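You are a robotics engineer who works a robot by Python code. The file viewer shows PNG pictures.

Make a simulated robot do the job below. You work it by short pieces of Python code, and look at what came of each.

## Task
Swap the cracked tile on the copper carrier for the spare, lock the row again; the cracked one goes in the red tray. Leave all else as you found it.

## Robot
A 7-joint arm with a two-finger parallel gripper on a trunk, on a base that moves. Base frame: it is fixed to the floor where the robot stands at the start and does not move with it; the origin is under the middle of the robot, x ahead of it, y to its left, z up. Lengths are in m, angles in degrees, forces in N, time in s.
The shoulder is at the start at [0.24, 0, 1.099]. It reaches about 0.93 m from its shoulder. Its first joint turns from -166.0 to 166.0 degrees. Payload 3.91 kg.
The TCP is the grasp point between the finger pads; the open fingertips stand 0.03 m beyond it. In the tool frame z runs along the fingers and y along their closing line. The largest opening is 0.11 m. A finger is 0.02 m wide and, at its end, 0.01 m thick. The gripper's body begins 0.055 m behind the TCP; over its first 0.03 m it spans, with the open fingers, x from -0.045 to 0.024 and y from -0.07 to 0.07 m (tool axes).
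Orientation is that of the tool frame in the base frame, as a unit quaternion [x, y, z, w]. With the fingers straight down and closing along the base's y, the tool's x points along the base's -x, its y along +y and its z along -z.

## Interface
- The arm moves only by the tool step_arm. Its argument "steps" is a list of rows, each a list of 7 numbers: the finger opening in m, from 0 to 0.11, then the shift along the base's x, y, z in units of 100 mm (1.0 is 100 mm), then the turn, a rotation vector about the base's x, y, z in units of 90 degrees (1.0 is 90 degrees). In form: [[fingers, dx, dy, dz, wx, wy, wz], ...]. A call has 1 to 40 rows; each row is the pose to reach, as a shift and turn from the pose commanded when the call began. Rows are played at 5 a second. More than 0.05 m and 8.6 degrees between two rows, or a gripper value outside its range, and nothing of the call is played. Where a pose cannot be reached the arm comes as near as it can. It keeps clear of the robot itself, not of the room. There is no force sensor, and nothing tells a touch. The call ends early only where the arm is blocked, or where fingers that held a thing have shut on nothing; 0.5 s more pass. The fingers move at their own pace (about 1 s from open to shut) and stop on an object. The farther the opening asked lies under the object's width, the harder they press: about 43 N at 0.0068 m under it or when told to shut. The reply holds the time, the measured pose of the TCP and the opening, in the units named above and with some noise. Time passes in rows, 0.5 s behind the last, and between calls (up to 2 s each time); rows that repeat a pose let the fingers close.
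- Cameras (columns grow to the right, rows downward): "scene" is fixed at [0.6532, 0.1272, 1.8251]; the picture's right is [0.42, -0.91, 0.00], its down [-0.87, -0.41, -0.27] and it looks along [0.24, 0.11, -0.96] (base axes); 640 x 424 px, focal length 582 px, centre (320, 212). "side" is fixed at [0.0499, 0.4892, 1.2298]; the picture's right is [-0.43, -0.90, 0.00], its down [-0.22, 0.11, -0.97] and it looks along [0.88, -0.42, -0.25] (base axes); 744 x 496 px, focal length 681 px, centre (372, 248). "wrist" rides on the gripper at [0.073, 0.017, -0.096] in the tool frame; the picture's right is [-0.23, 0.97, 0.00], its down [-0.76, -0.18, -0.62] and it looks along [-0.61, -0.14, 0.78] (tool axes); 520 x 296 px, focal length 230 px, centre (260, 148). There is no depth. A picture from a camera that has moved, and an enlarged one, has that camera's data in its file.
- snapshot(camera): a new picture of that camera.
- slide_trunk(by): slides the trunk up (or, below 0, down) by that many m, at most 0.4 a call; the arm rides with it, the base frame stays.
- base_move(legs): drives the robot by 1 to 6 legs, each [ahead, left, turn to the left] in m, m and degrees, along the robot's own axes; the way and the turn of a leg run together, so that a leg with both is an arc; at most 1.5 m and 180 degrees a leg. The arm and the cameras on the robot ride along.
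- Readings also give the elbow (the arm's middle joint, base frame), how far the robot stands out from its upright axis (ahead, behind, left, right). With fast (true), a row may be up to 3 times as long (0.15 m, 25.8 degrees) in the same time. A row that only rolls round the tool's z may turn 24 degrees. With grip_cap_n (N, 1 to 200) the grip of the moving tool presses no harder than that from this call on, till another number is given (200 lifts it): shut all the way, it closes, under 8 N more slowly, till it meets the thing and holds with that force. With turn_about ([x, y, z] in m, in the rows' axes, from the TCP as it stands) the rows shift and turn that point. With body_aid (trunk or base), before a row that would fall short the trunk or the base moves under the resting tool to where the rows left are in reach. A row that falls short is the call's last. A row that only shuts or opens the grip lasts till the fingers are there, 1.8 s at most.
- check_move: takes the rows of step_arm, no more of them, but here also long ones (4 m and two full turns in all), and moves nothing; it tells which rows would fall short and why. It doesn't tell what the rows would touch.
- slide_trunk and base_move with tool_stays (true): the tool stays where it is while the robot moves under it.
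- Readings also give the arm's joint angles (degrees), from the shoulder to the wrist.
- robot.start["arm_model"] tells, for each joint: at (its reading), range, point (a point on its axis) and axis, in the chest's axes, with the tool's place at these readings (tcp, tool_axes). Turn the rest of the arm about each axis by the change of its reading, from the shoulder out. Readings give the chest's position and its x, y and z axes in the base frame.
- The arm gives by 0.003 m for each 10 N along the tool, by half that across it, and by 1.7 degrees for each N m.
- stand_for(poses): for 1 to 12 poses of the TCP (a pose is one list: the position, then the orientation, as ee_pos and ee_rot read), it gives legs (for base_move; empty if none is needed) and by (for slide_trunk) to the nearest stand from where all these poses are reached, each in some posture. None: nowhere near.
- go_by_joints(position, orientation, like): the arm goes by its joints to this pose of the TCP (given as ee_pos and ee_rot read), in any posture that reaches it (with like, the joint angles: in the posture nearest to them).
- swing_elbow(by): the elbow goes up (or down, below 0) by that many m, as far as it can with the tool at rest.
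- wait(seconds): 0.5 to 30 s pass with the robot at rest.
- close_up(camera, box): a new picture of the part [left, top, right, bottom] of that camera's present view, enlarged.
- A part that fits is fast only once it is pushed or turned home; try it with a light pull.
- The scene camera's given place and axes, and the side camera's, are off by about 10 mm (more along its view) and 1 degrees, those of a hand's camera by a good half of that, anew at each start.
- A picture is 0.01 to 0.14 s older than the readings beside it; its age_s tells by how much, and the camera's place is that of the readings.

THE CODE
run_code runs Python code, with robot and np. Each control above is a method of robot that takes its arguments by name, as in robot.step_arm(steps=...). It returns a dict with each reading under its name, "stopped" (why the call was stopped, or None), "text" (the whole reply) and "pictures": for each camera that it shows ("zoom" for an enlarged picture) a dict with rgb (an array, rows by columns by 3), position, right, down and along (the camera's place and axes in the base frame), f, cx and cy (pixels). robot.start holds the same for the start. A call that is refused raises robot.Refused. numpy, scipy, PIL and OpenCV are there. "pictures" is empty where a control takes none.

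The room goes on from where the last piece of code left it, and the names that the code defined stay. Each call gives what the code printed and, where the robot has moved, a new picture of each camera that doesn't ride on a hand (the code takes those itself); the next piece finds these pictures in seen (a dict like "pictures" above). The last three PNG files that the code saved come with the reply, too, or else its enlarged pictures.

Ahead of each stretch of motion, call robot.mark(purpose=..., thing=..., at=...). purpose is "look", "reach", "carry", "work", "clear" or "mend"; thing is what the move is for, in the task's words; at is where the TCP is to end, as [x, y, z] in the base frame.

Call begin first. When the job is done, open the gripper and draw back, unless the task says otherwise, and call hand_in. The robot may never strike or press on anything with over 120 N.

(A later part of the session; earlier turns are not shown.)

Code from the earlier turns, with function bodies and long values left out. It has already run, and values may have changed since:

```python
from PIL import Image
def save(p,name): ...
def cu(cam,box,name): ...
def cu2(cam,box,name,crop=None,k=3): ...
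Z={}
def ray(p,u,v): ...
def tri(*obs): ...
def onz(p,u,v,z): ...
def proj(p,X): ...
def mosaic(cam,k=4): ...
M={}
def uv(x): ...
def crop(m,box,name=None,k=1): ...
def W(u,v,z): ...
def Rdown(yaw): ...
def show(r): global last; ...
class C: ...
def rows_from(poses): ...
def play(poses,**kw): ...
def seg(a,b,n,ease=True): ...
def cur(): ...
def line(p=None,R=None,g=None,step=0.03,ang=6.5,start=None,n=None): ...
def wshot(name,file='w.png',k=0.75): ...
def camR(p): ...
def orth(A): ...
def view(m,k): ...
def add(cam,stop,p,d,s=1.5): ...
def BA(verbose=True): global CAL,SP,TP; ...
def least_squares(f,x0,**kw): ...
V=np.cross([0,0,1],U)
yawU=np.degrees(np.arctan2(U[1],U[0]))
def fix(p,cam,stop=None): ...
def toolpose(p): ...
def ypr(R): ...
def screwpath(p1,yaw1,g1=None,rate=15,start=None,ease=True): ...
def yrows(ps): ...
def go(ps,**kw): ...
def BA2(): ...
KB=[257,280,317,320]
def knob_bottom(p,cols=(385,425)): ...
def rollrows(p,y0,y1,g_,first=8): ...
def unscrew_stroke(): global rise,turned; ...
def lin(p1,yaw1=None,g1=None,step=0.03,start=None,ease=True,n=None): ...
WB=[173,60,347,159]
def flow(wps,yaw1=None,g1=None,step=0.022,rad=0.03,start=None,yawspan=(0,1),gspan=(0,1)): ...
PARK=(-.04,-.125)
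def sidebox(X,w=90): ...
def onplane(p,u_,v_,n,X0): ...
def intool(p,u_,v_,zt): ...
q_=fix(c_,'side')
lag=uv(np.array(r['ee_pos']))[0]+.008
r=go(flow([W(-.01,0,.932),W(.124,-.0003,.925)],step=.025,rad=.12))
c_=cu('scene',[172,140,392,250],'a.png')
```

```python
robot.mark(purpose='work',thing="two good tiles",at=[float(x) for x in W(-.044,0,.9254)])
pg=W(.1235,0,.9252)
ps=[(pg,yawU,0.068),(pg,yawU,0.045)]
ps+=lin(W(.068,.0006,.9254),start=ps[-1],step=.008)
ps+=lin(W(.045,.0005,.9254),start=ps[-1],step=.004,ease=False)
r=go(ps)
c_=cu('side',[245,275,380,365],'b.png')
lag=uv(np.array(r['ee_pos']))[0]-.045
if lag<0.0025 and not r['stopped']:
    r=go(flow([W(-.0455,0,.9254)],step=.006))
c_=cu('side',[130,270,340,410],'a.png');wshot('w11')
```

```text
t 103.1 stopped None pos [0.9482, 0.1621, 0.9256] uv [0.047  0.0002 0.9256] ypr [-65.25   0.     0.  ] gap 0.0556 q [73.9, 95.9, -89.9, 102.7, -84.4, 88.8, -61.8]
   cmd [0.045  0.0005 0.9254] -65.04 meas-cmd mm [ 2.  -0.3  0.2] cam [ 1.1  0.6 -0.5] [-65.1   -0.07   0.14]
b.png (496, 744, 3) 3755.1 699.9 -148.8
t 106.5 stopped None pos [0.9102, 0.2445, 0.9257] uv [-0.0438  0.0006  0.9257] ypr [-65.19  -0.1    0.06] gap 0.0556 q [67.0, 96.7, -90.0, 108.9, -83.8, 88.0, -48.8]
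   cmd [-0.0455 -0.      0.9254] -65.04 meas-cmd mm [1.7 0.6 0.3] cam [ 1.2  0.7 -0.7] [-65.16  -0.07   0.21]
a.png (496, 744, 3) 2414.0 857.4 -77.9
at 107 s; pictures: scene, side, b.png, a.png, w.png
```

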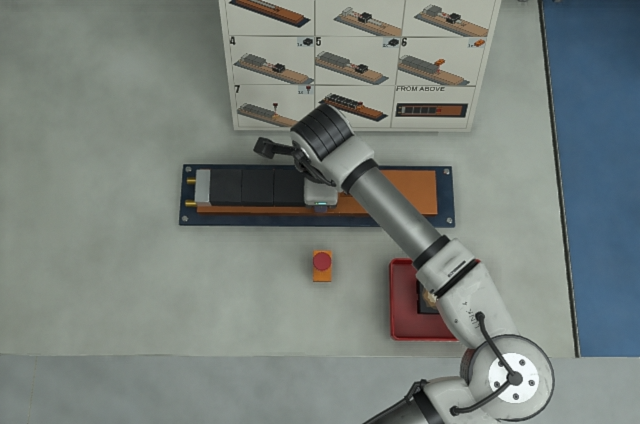

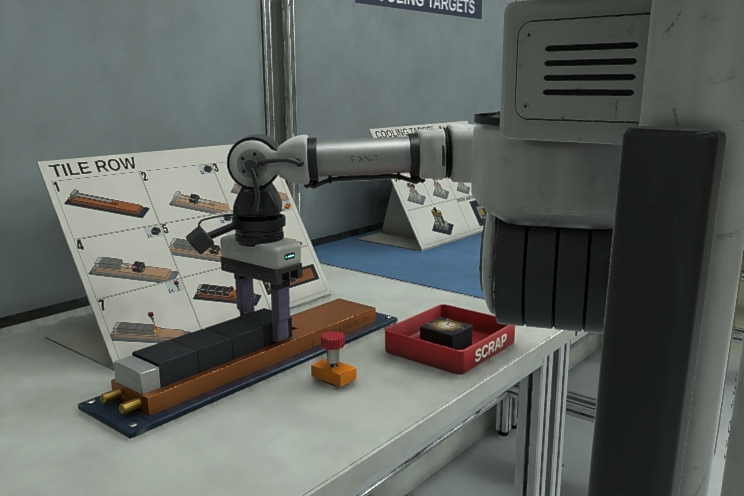

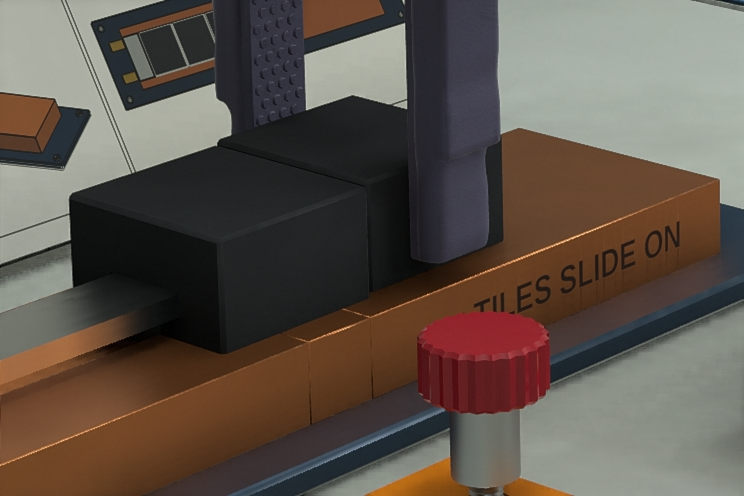

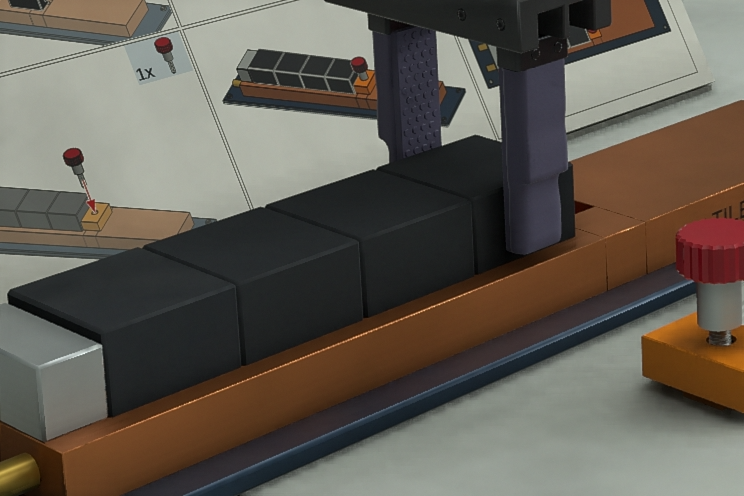

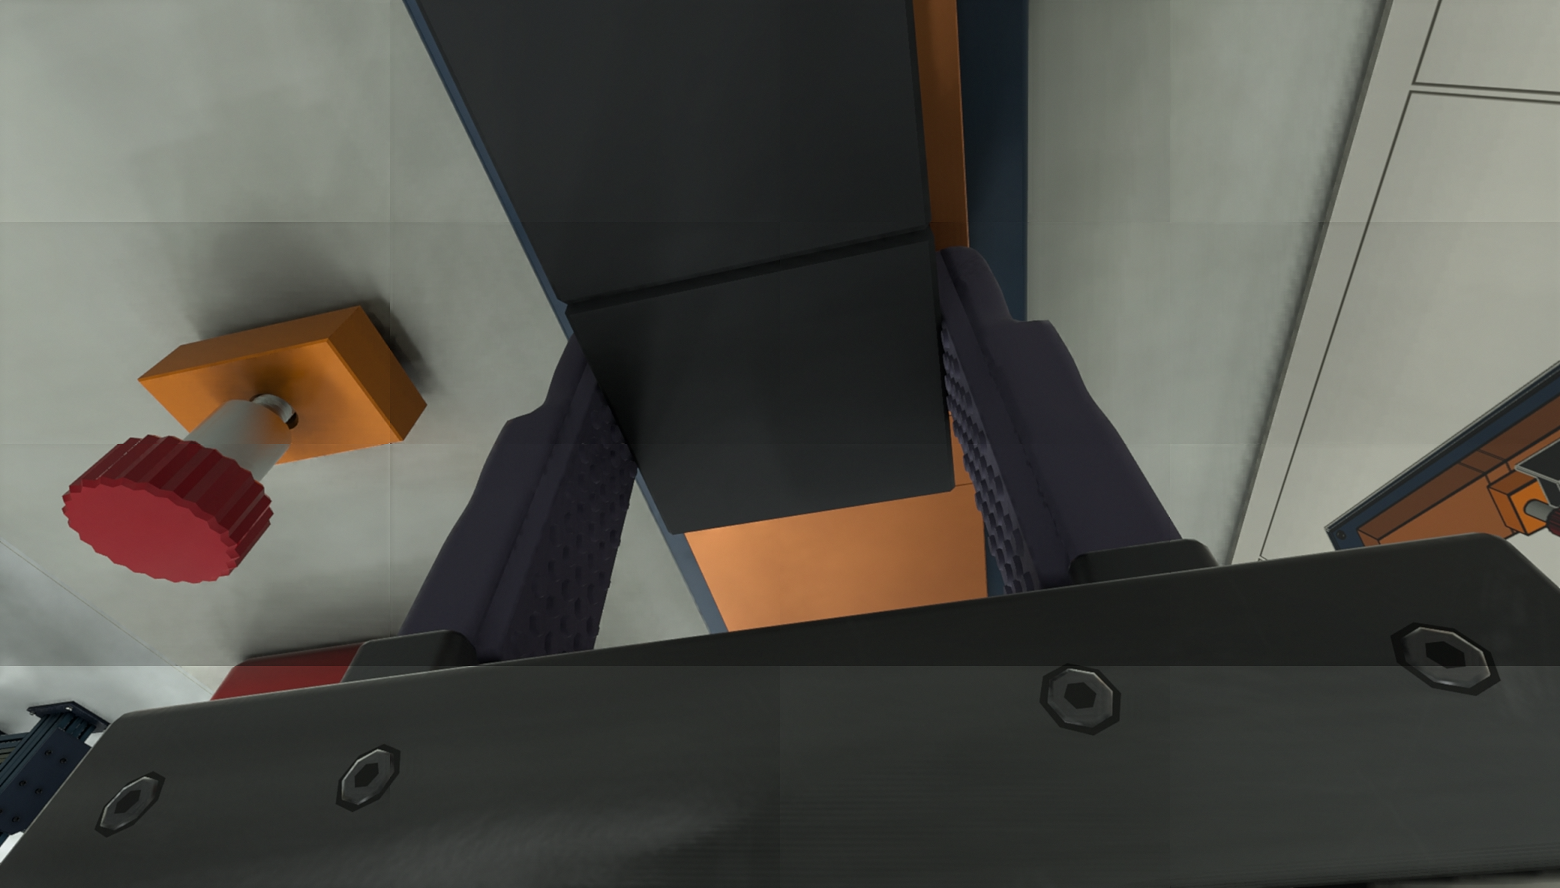

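```python
c_=cu('side',[190,285,340,385],'b.png')
Image.fromarray(np.vstack([Z['d2']['rgb'][180:330],c_['rgb'][180:330]])).resize((1488,600)).save('a.png')
for im in (Z['d2']['rgb'],c_['rgb']):
    g_=im.astype(float).mean(2)
    print([a+int(np.argmin(g_[y0:y0+20,a:a+30].mean(0))) for a,y0 in [(25,380),(195,320),(352,260)]], g_[235:250,503:515].mean(0).round())
```

```text
b.png (496, 744, 3) 3379.6 902.7 -183.5
[39, 210, 366] [34. 34. 33. 33. 31. 39. 74. 78. 74. 74. 74. 75.]
[38, 209, 366] [29. 28. 27. 27. 49. 77. 74. 73. 73. 73. 73. 72.]
at 107 s; pictures: b.png, a.png
```

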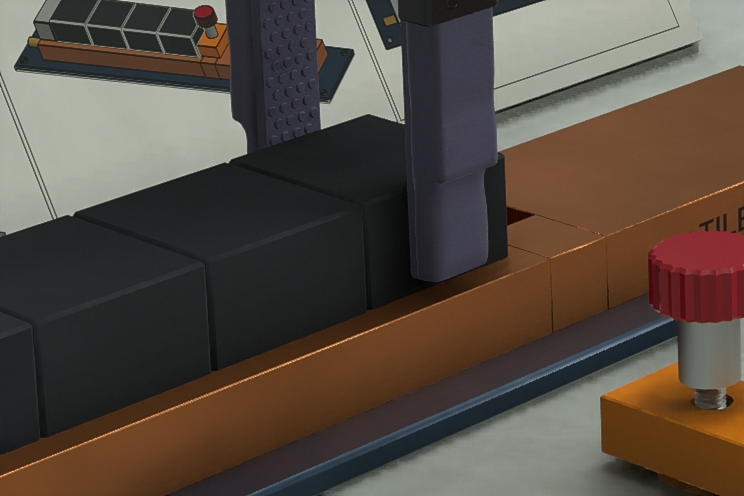

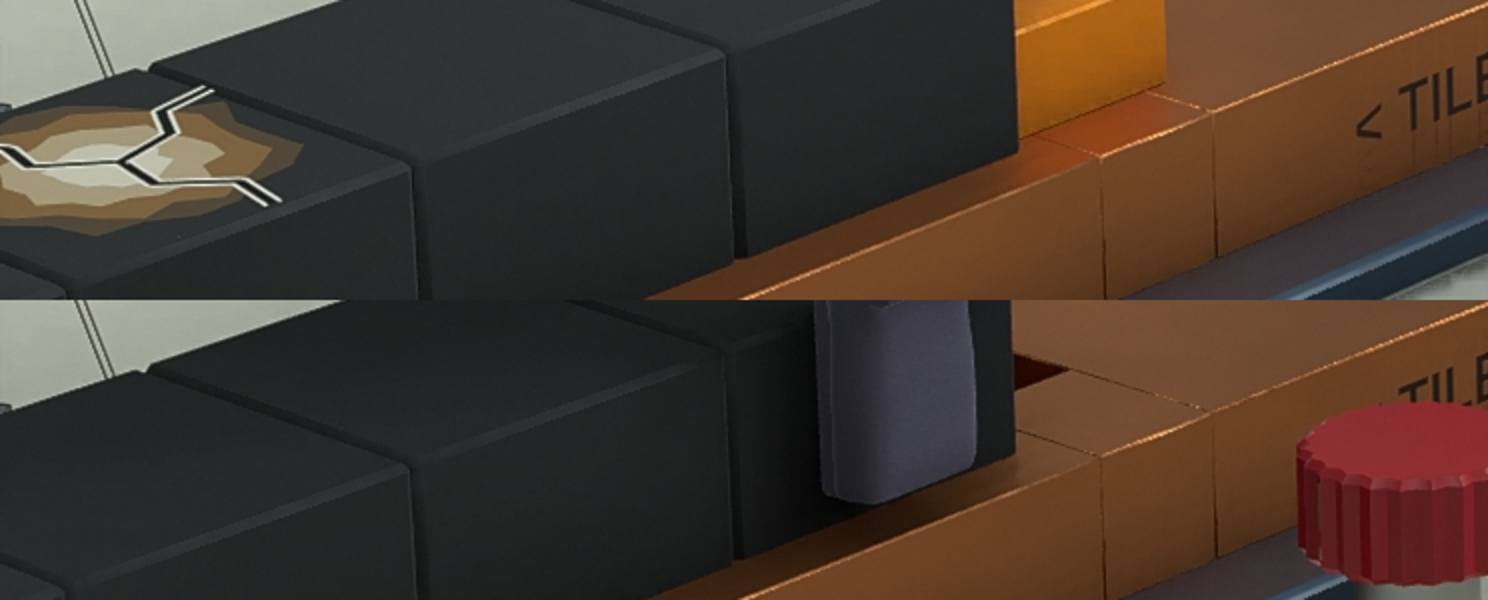

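```python
robot.mark(purpose='clear',thing="last good tile",at=[float(x) for x in C.p])
r=go([(C.p.copy(),yawU,0.075)])
robot.mark(purpose='reach',thing="orange lock block with its loose screw",at=[float(x) for x in W(*PARK,.8997)])
r=go(flow([W(-.0455,0,.978),W(*PARK,.978),W(PARK[0]-.0005,PARK[1],.8997)],step=.02,rad=.018))
Z['blk4']=cu('wrist',WB,'c.png')
Image.fromarray(np.vstack([Z['blk3']['rgb'],Z['blk4']['rgb']])).resize((1040,1184)).save('c.png')
```

```text
t 107.3 stopped None pos [0.9099, 0.246, 0.9252] uv [-0.0452  0.0009  0.9252] ypr [-65.09  -0.16  -0.03] gap 0.0755 q [66.9, 96.7, -90.0, 109.0, -83.8, 87.9, -48.6]
   cmd [-0.0455 -0.      0.9254] -65.04 meas-cmd mm [ 0.3  0.9 -0.2] cam [-1.  -0.2 -0.1] [-65.22  -0.23   0.1 ]
t 110.3 stopped None pos [0.7968, 0.1876, 0.8993] uv [-0.04   -0.1263  0.8993] ypr [-65.09  -0.25   0.03] gap 0.0755 q [83.7, 95.5, -91.4, 132.4, -86.9, 85.4, -42.1]
   cmd [-0.0405 -0.125   0.8997] -65.04 meas-cmd mm [ 0.5 -1.3 -0.4] cam [ 0.3  0.  -1.6] [-65.15  -0.23   0.03]
c.png (296, 520, 3) 687.2 260.0 263.1
at 110 s; pictures: scene, side, c.png
```

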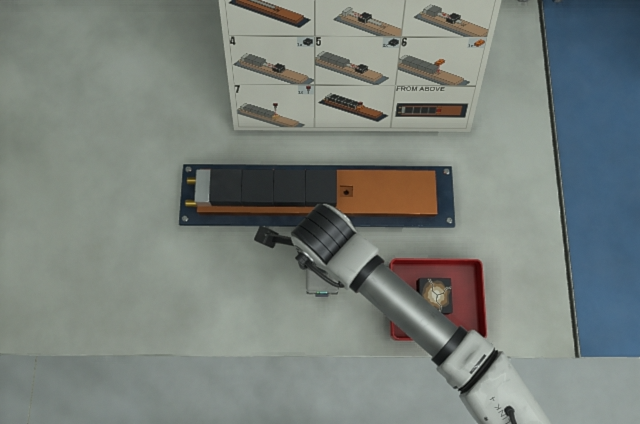

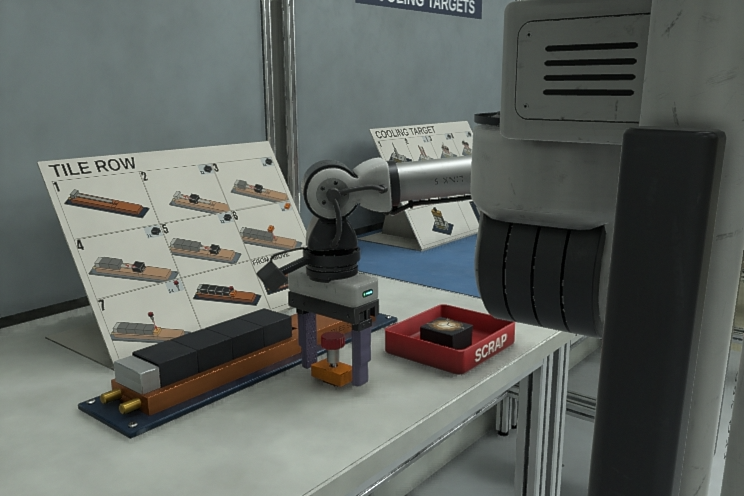

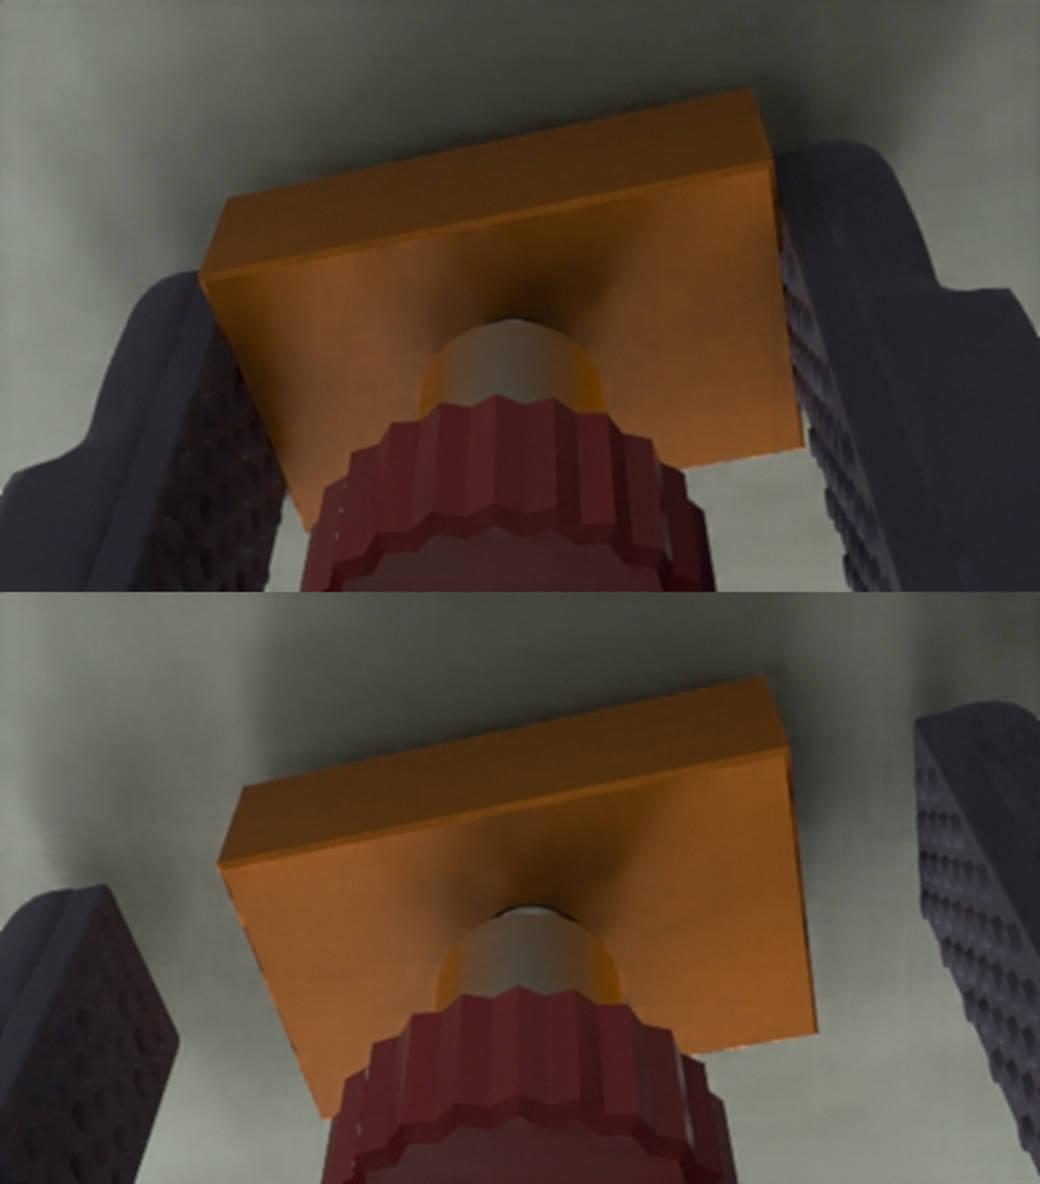

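```python
pg=W(PARK[0]-.0005,PARK[1]+.0013,.8997)
r=go([(pg,yawU,0.065),(pg,yawU,0.04)])
robot.mark(purpose='carry',thing="orange lock block with its loose screw",at=[float(x) for x in W(0,0,.9235)])
if 0.046<r['finger_gap']<0.052:
    ps=flow([W(*PARK,.97),W(.005,-.07,.978),W(.005,0,.975),W(.004,0,.948)],step=.015,rad=.02)
    ps+=lin(W(0.0005,0.0003,.9325),start=ps[-1],step=.004)
    r=go(ps)
Z['blk5']=cu('wrist',WB,'c.png')
Image.fromarray(np.vstack([Z['blk1']['rgb'],Z['blk5']['rgb']])).resize((1040,1184)).save('c.png')
k=cu('side',[250,285,340,345],'a.png')
```

```text
t 111.2 stopped None pos [0.7987, 0.188, 0.8996] uv [-0.0396 -0.1244  0.8996] ypr [-65.09  -0.25   0.03] gap 0.0489 q [83.6, 95.6, -91.2, 132.2, -86.8, 85.5, -42.1]
   cmd [-0.0405 -0.1237  0.8997] -65.04 meas-cmd mm [ 0.9 -0.7 -0.1] cam [-0.4 -0.8  0.9] [-65.17  -0.24   0.1 ]
t 115.5 stopped None pos [0.9284, 0.203, 0.9329] uv [ 0.0015 -0.0005  0.9329] ypr [-65.09  -0.06  -0.1 ] gap 0.0489 q [70.8, 96.6, -89.2, 106.1, -83.6, 89.1, -55.2]
   cmd [0.0005 0.0003 0.9325] -65.04 meas-cmd mm [ 1.  -0.8  0.4] cam [-0.5  0.2 -0.7] [-65.12  -0.09   0.08]
c.png (296, 520, 3) 687.2 260.0 263.1
a.png (496, 744, 3) 5632.7 1008.5 -305.9
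at 116 s; pictures: scene, side, c.png, a.png
```

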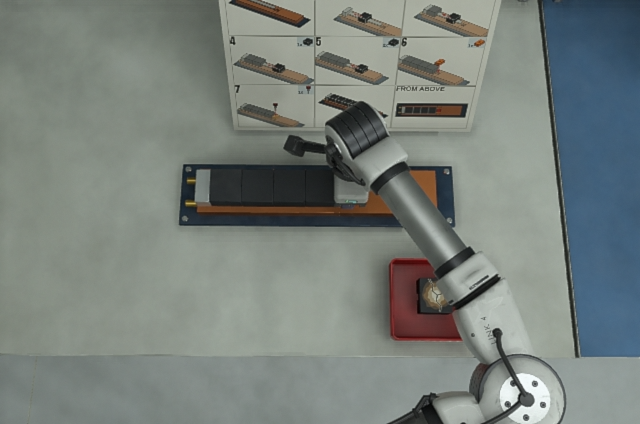

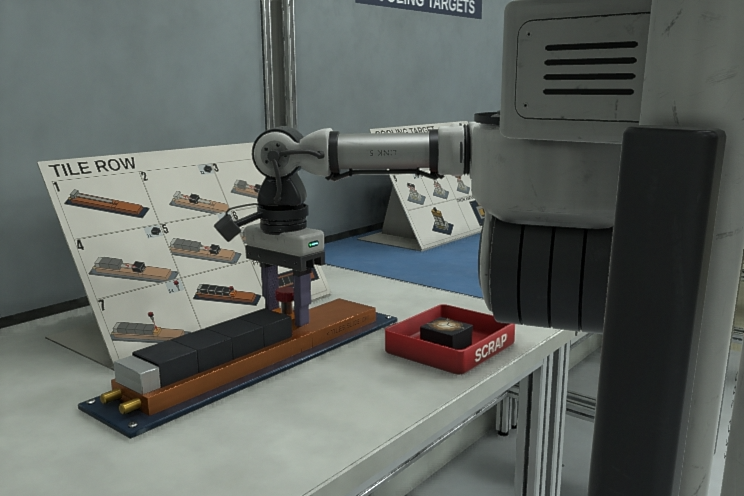

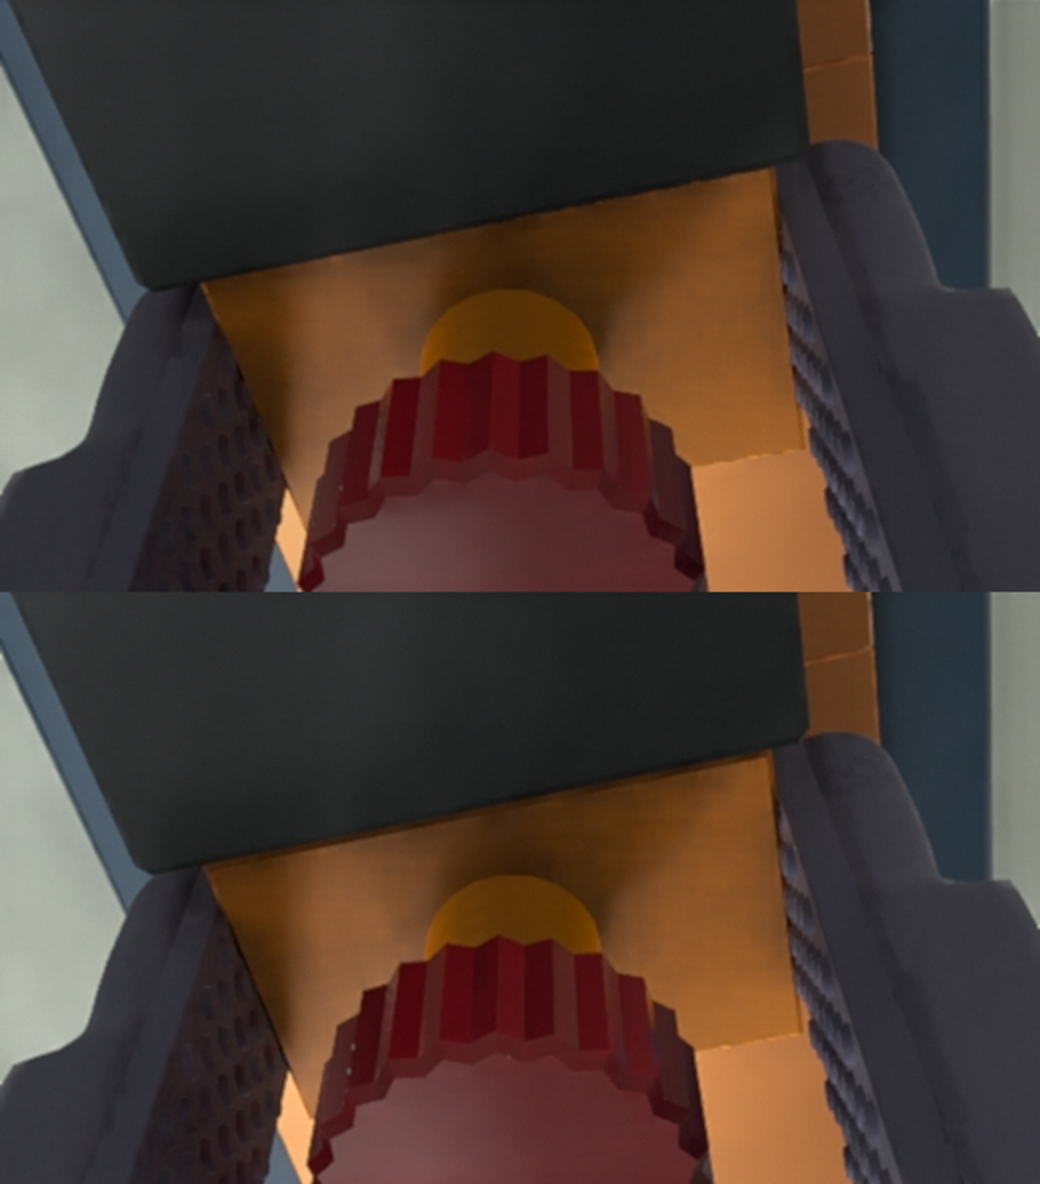

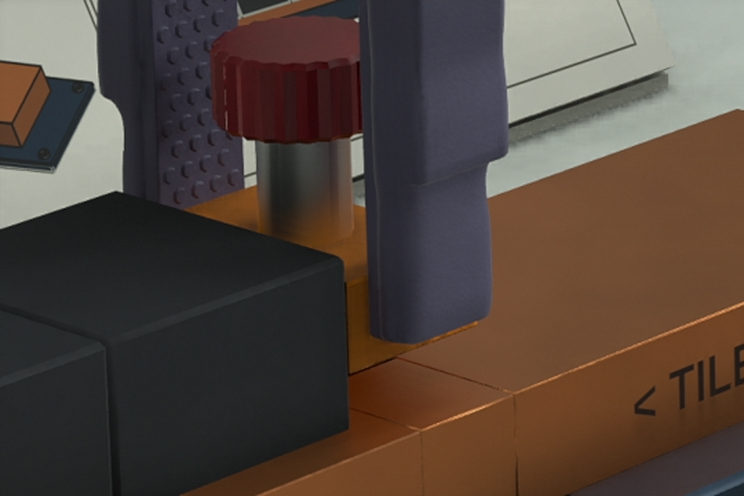

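```python
kq=fix(k,'side');print('axis px',proj(kq,W(0,0,.922)),'seen 305')
print('start axis px',proj(fix(Z['k1'],'side'),W(0,0,.918)),'seen',(299+441)/2)
for nm,zb,zc,cs,sm in [('blk0',.0175,.0334,[(402,224)],(445.5,48)),('blk1',.0175,.0419,[(402,224),(387,84),(101,142)],(435.5,27.5)),('blk5',.0187,.0419,[(401,220),(386,81),(102,138)],(435.5,27.5))]:
    print(nm,[intool(Z[nm],*c,zb) for c in cs],intool(Z[nm],*sm,zc))
```

```text
axis px [304.1204 184.5962] seen 305
start axis px [370.6989 372.5624] seen 370.0
blk0 [array([-0.0145,  0.0249,  0.0175])] [0.0115 0.0376 0.0334]
blk1 [array([-0.0145,  0.0249,  0.0175]), array([0.0146, 0.025 , 0.0175]), array([ 0.0146, -0.0247,  0.0175])] [0.0121 0.0375 0.0419]
blk5 [array([-0.0144,  0.0249,  0.0187]), array([0.0146, 0.025 , 0.0187]), array([ 0.0147, -0.0247,  0.0187])] [0.0121 0.0375 0.0419]
at 116 s; pictures: none, as the robot has not moved
```

```python
p1=W(-.0002,0,.9322)
r=go([(p1,yawU,0.04)]+lin(W(-.0002,0,.924),start=(p1,yawU,0.04),step=.0018))
Z['blk6']=cu('wrist',WB,'c.png')
Image.fromarray(np.vstack([Z['blk0']['rgb'],Z['blk6']['rgb']])).resize((1040,1184)).save('c.png')
k=cu('side',[250,285,340,345],'a.png')
k=cu('side',KB,'b.png');print(knob_bottom(k))
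```

```text
t 117.0 stopped None pos [0.9277, 0.2042, 0.9305] uv [ 0.0002 -0.0006  0.9305] ypr [-65.09  -0.25   0.03] gap 0.0489 q [70.8, 96.3, -89.5, 106.3, -83.9, 88.8, -55.1]
   cmd [-0.0002  0.      0.924 ] -65.04 meas-cmd mm [ 0.4 -0.6  6.5] cam [ 0.6 -1.   6. ] [-65.22  -0.24   0.02]
c.png (296, 520, 3) 687.2 260.0 263.1
a.png (496, 744, 3) 5632.7 1008.5 -305.9
b.png (496, 744, 3) 8449.0 1426.0 -396.8
(np.int64(177), np.int64(291))
at 117 s; pictures: scene, side, c.png, a.png, b.png
```

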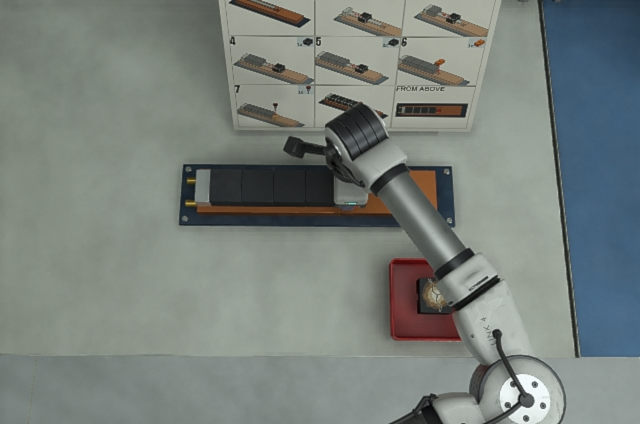

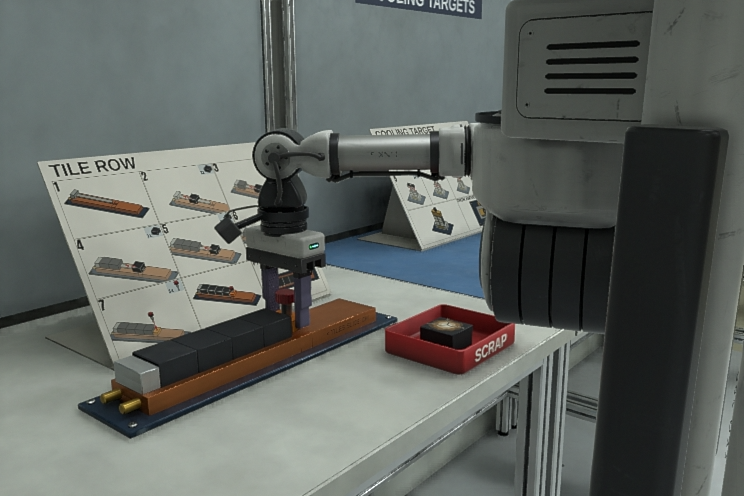

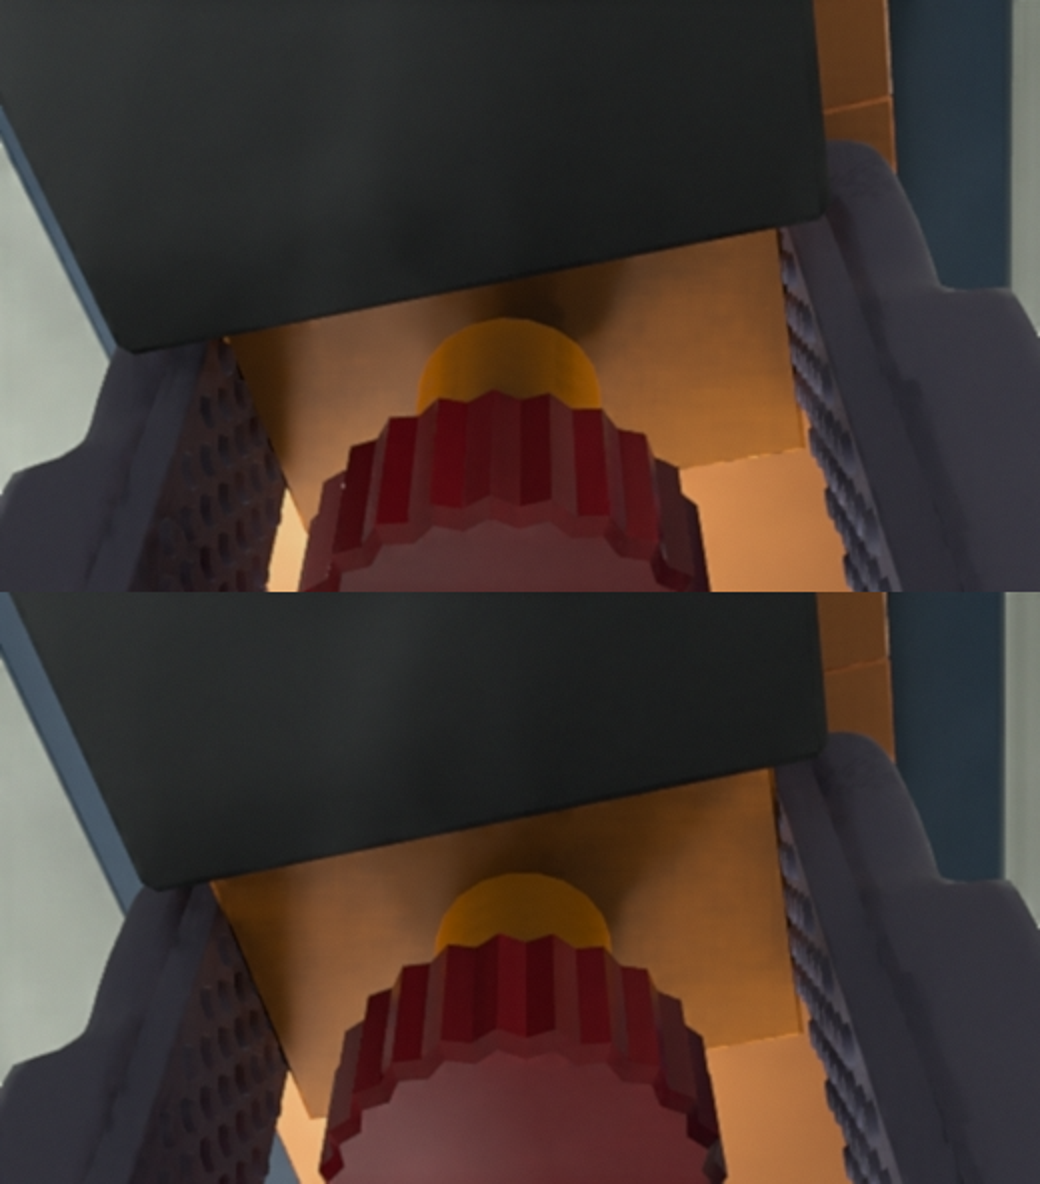

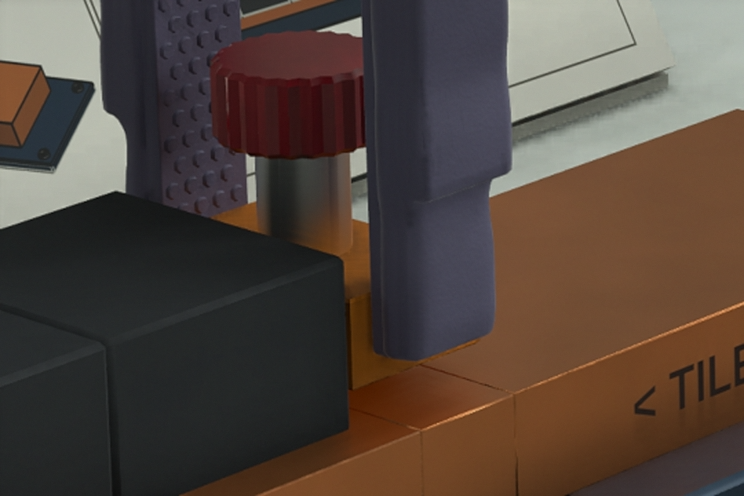

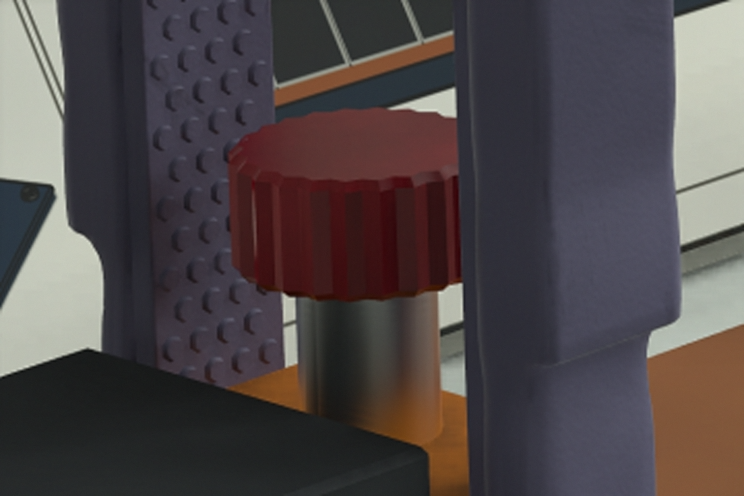

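```python
print(intool(Z['blk6'],444.5,33,.0400))
robot.mark(purpose='mend',thing="orange lock block",at=[float(x) for x in W(0,0,.9245)])
r=go([(W(-.0002,0,.929),yawU,0.04),(W(-.0003,.0004,.932),yawU,0.04)])
Z['blk7']=cu('wrist',WB,'c.png')
Image.fromarray(np.vstack([Z['blk1']['rgb'],Z['blk7']['rgb']])).resize((1040,1184)).save('c.png')
k=cu('side',[250,285,340,345],'a.png')
SB=[296,55,348,85]
Z['sm7']=cu('wrist',SB,'b.png')
```

```text
[0.0115 0.0387 0.04  ]
t 117.8 stopped None pos [0.9288, 0.2049, 0.9315] uv [-0.      0.0007  0.9315] ypr [-65.09  -0.06  -0.1 ] gap 0.0489 q [70.7, 96.6, -89.3, 106.2, -83.6, 89.0, -55.2]
   cmd [-0.0003  0.0004  0.932 ] -65.04 meas-cmd mm [ 0.3  0.3 -0.5] cam [ 0.3  0.1 -0.3] [-65.19  -0.16   0.09]
c.png (296, 520, 3) 687.2 260.0 263.1
a.png (496, 744, 3) 5632.7 1008.5 -305.9
b.png (296, 520, 3) 2268.9 -351.7 917.6
at 118 s; pictures: scene, side, c.png, a.png, b.png
```

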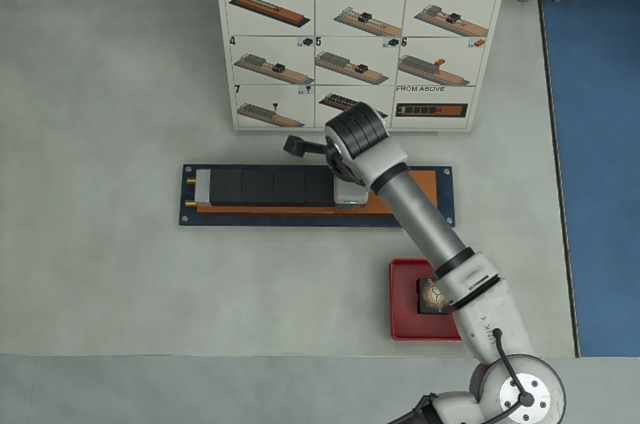

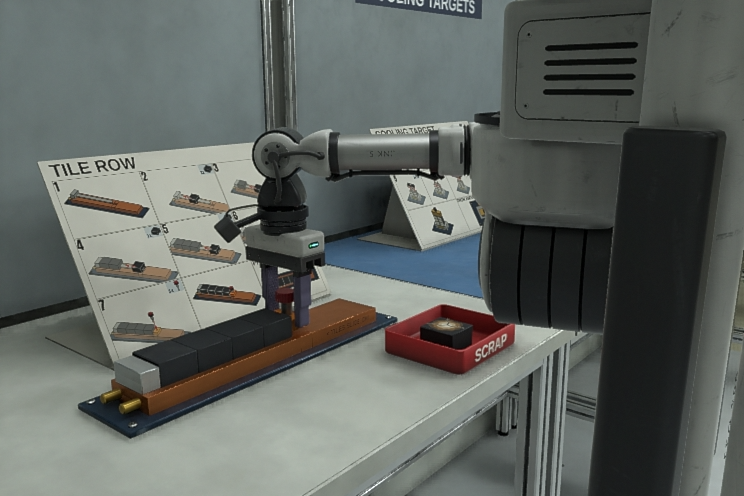

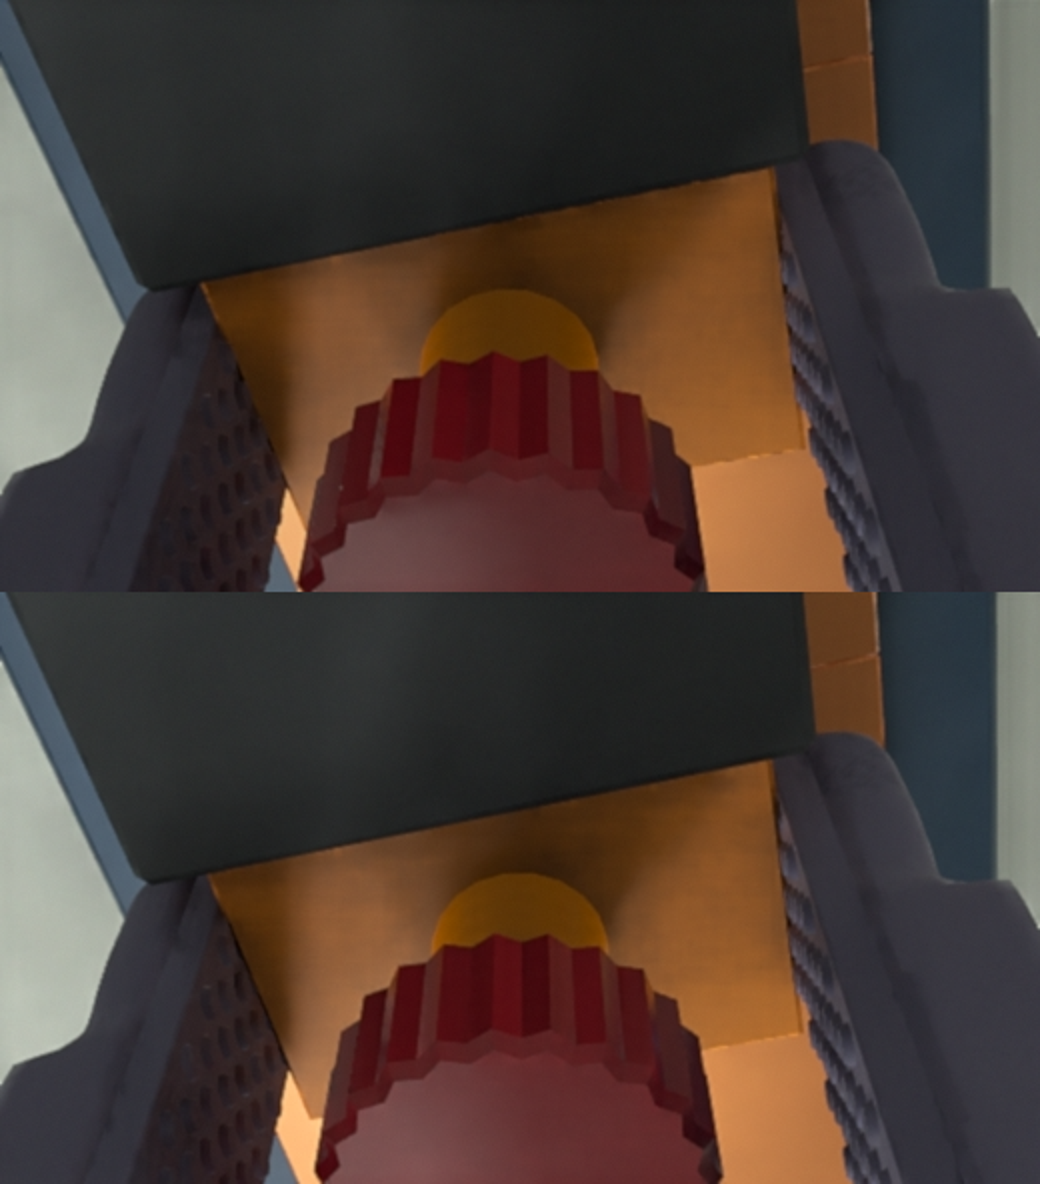

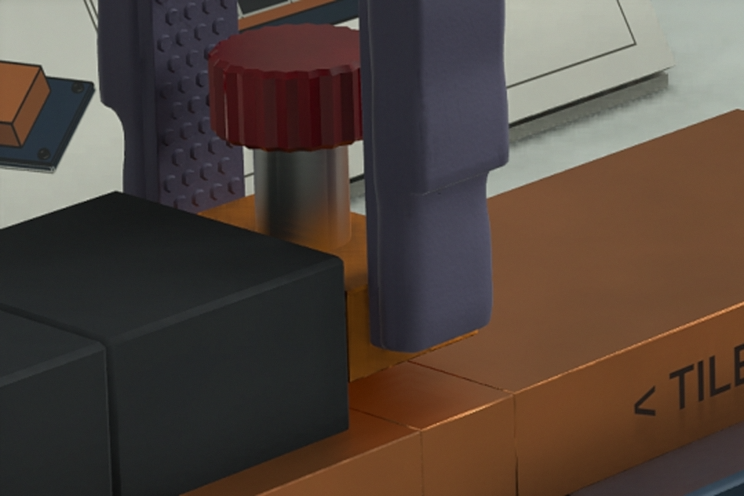

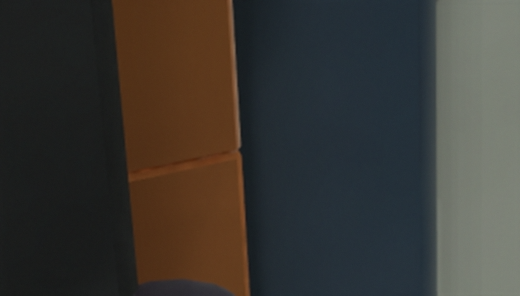

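```python
print(intool(Z['sm7'],241,150,.0412),intool(Z['blk7'],440,31,.0412))
p1=W(-.0003,.0011,.9318)
r=go([(p1,yawU,0.04)]+lin(W(-.0003,.0011,.9278),start=(p1,yawU,0.04),step=.0011,ease=False))
if r['ee_pos'][2]<.929:
    r=go(lin(W(-.0003,.0011,.9238),step=.0015))
Z['blk8']=cu('wrist',WB,'c.png')
Image.fromarray(np.vstack([Z['blk0']['rgb'],Z['blk8']['rgb']])).resize((1040,1184)).save('c.png')
k=cu('side',[250,285,340,345],'a.png')
k=cu('side',KB,'b.png');print(knob_bottom(k))
```

```text
[0.0116 0.0381 0.0412] [0.0115 0.0381 0.0412]
t 118.9 stopped None pos [0.9296, 0.2055, 0.9304] uv [-0.0002  0.0017  0.9304] ypr [-65.19  -0.1    0.06] gap 0.0489 q [70.6, 96.4, -89.5, 106.1, -83.8, 88.7, -55.1]
   cmd [-0.0003  0.0011  0.9278] -65.04 meas-cmd mm [0.1 0.6 2.6] cam [ 0.1 -0.2  2.9] [-65.18  -0.1    0.19]
c.png (296, 520, 3) 687.2 260.0 263.1
a.png (496, 744, 3) 5632.7 1008.5 -305.9
b.png (496, 744, 3) 8449.0 1426.0 -396.8
(np.int64(184), np.int64(292))
at 119 s; pictures: scene, side, c.png, a.png, b.png
```

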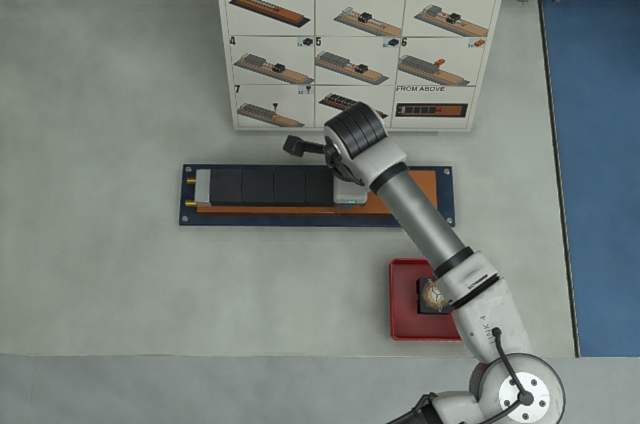

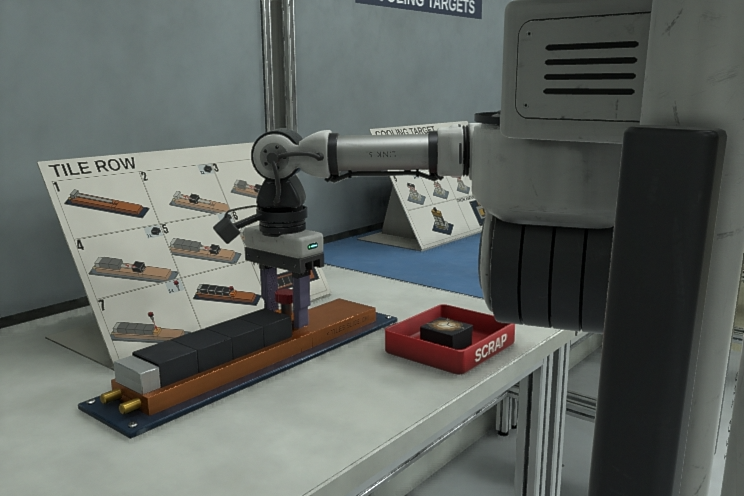

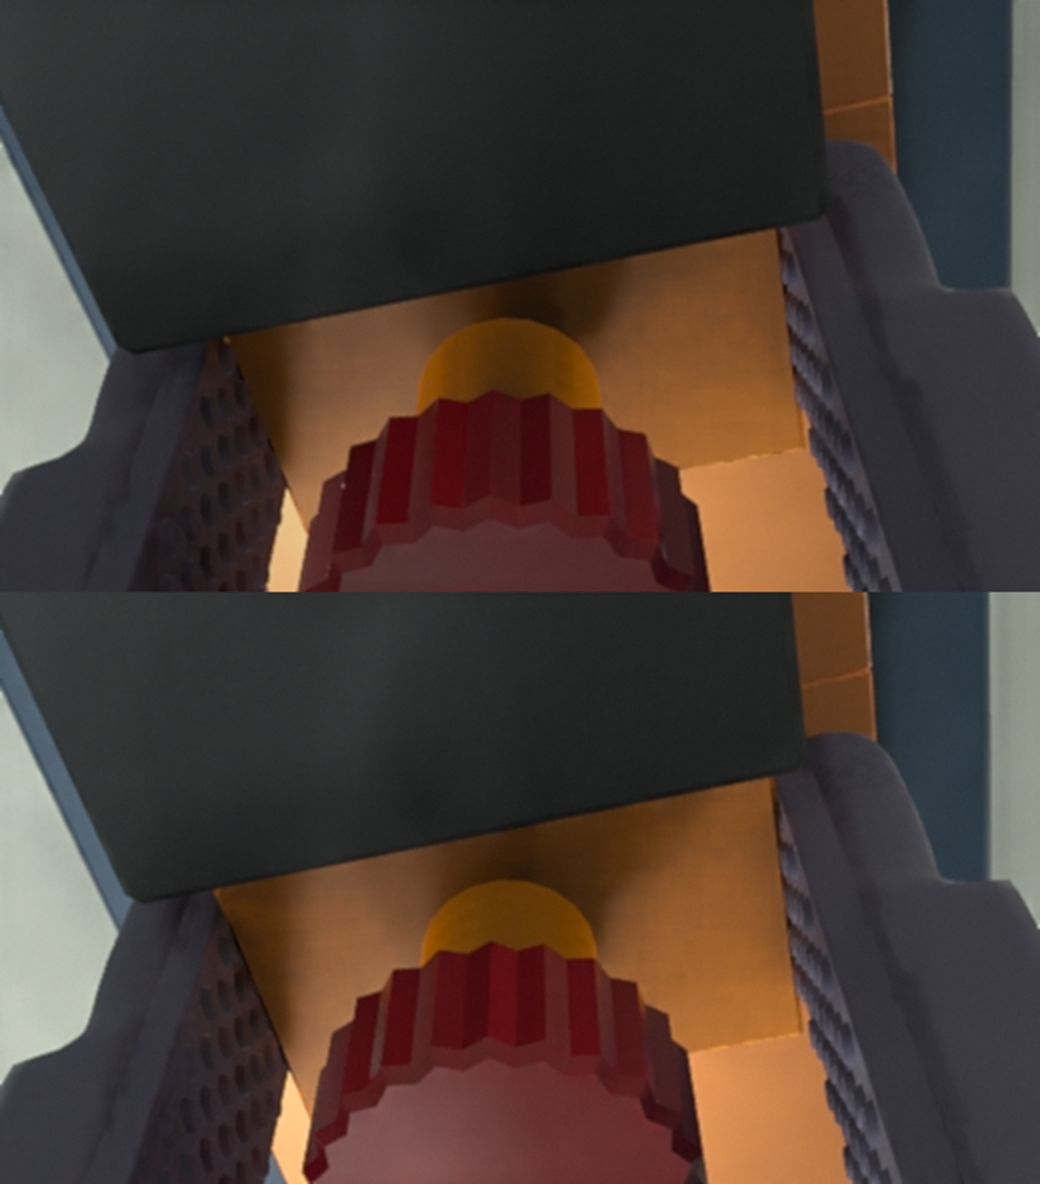

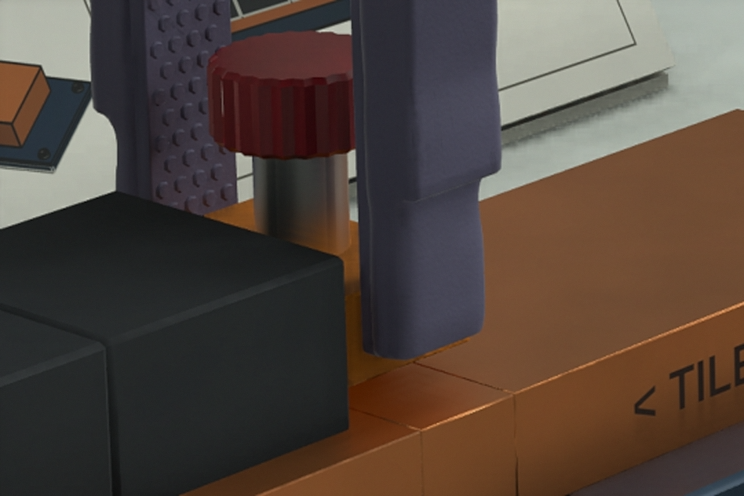

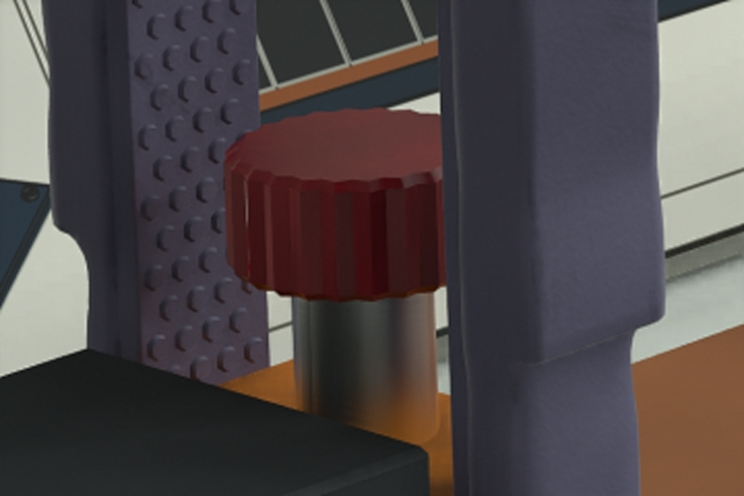

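```python
print(intool(Z['blk8'],435.5,38.5,.040))
p1=W(-.0003,.0011,.929)
r=go([(p1,yawU,0.04)]+lin(W(.0010,.0004,.9287),start=(p1,yawU,0.04),n=5,ease=False))
Z['blk9']=cu('wrist',WB,'c.png')
Image.fromarray(np.vstack([Z['blk0']['rgb'],Z['blk9']['rgb']])).resize((1040,1184)).save('c.png')
k=cu('side',[250,285,340,345],'a.png')
```

```text
[0.0108 0.037  0.04  ]
t 120.2 stopped None pos [0.9268, 0.2037, 0.9287] uv [ 0.0002 -0.0016  0.9287] ypr [-65.19   0.06   0.1 ] gap 0.0489 q [71.0, 96.3, -89.5, 106.4, -83.8, 88.6, -55.2]
   cmd [0.001  0.0004 0.9287] -65.04 meas-cmd mm [-0.8 -2.   0. ] cam [-1.6 -1.   1.2] [-65.1   -0.07   0.13]
c.png (296, 520, 3) 687.2 260.0 263.1
a.png (496, 744, 3) 5632.7 1008.5 -305.9
at 120 s; pictures: scene, side, c.png, a.png
```

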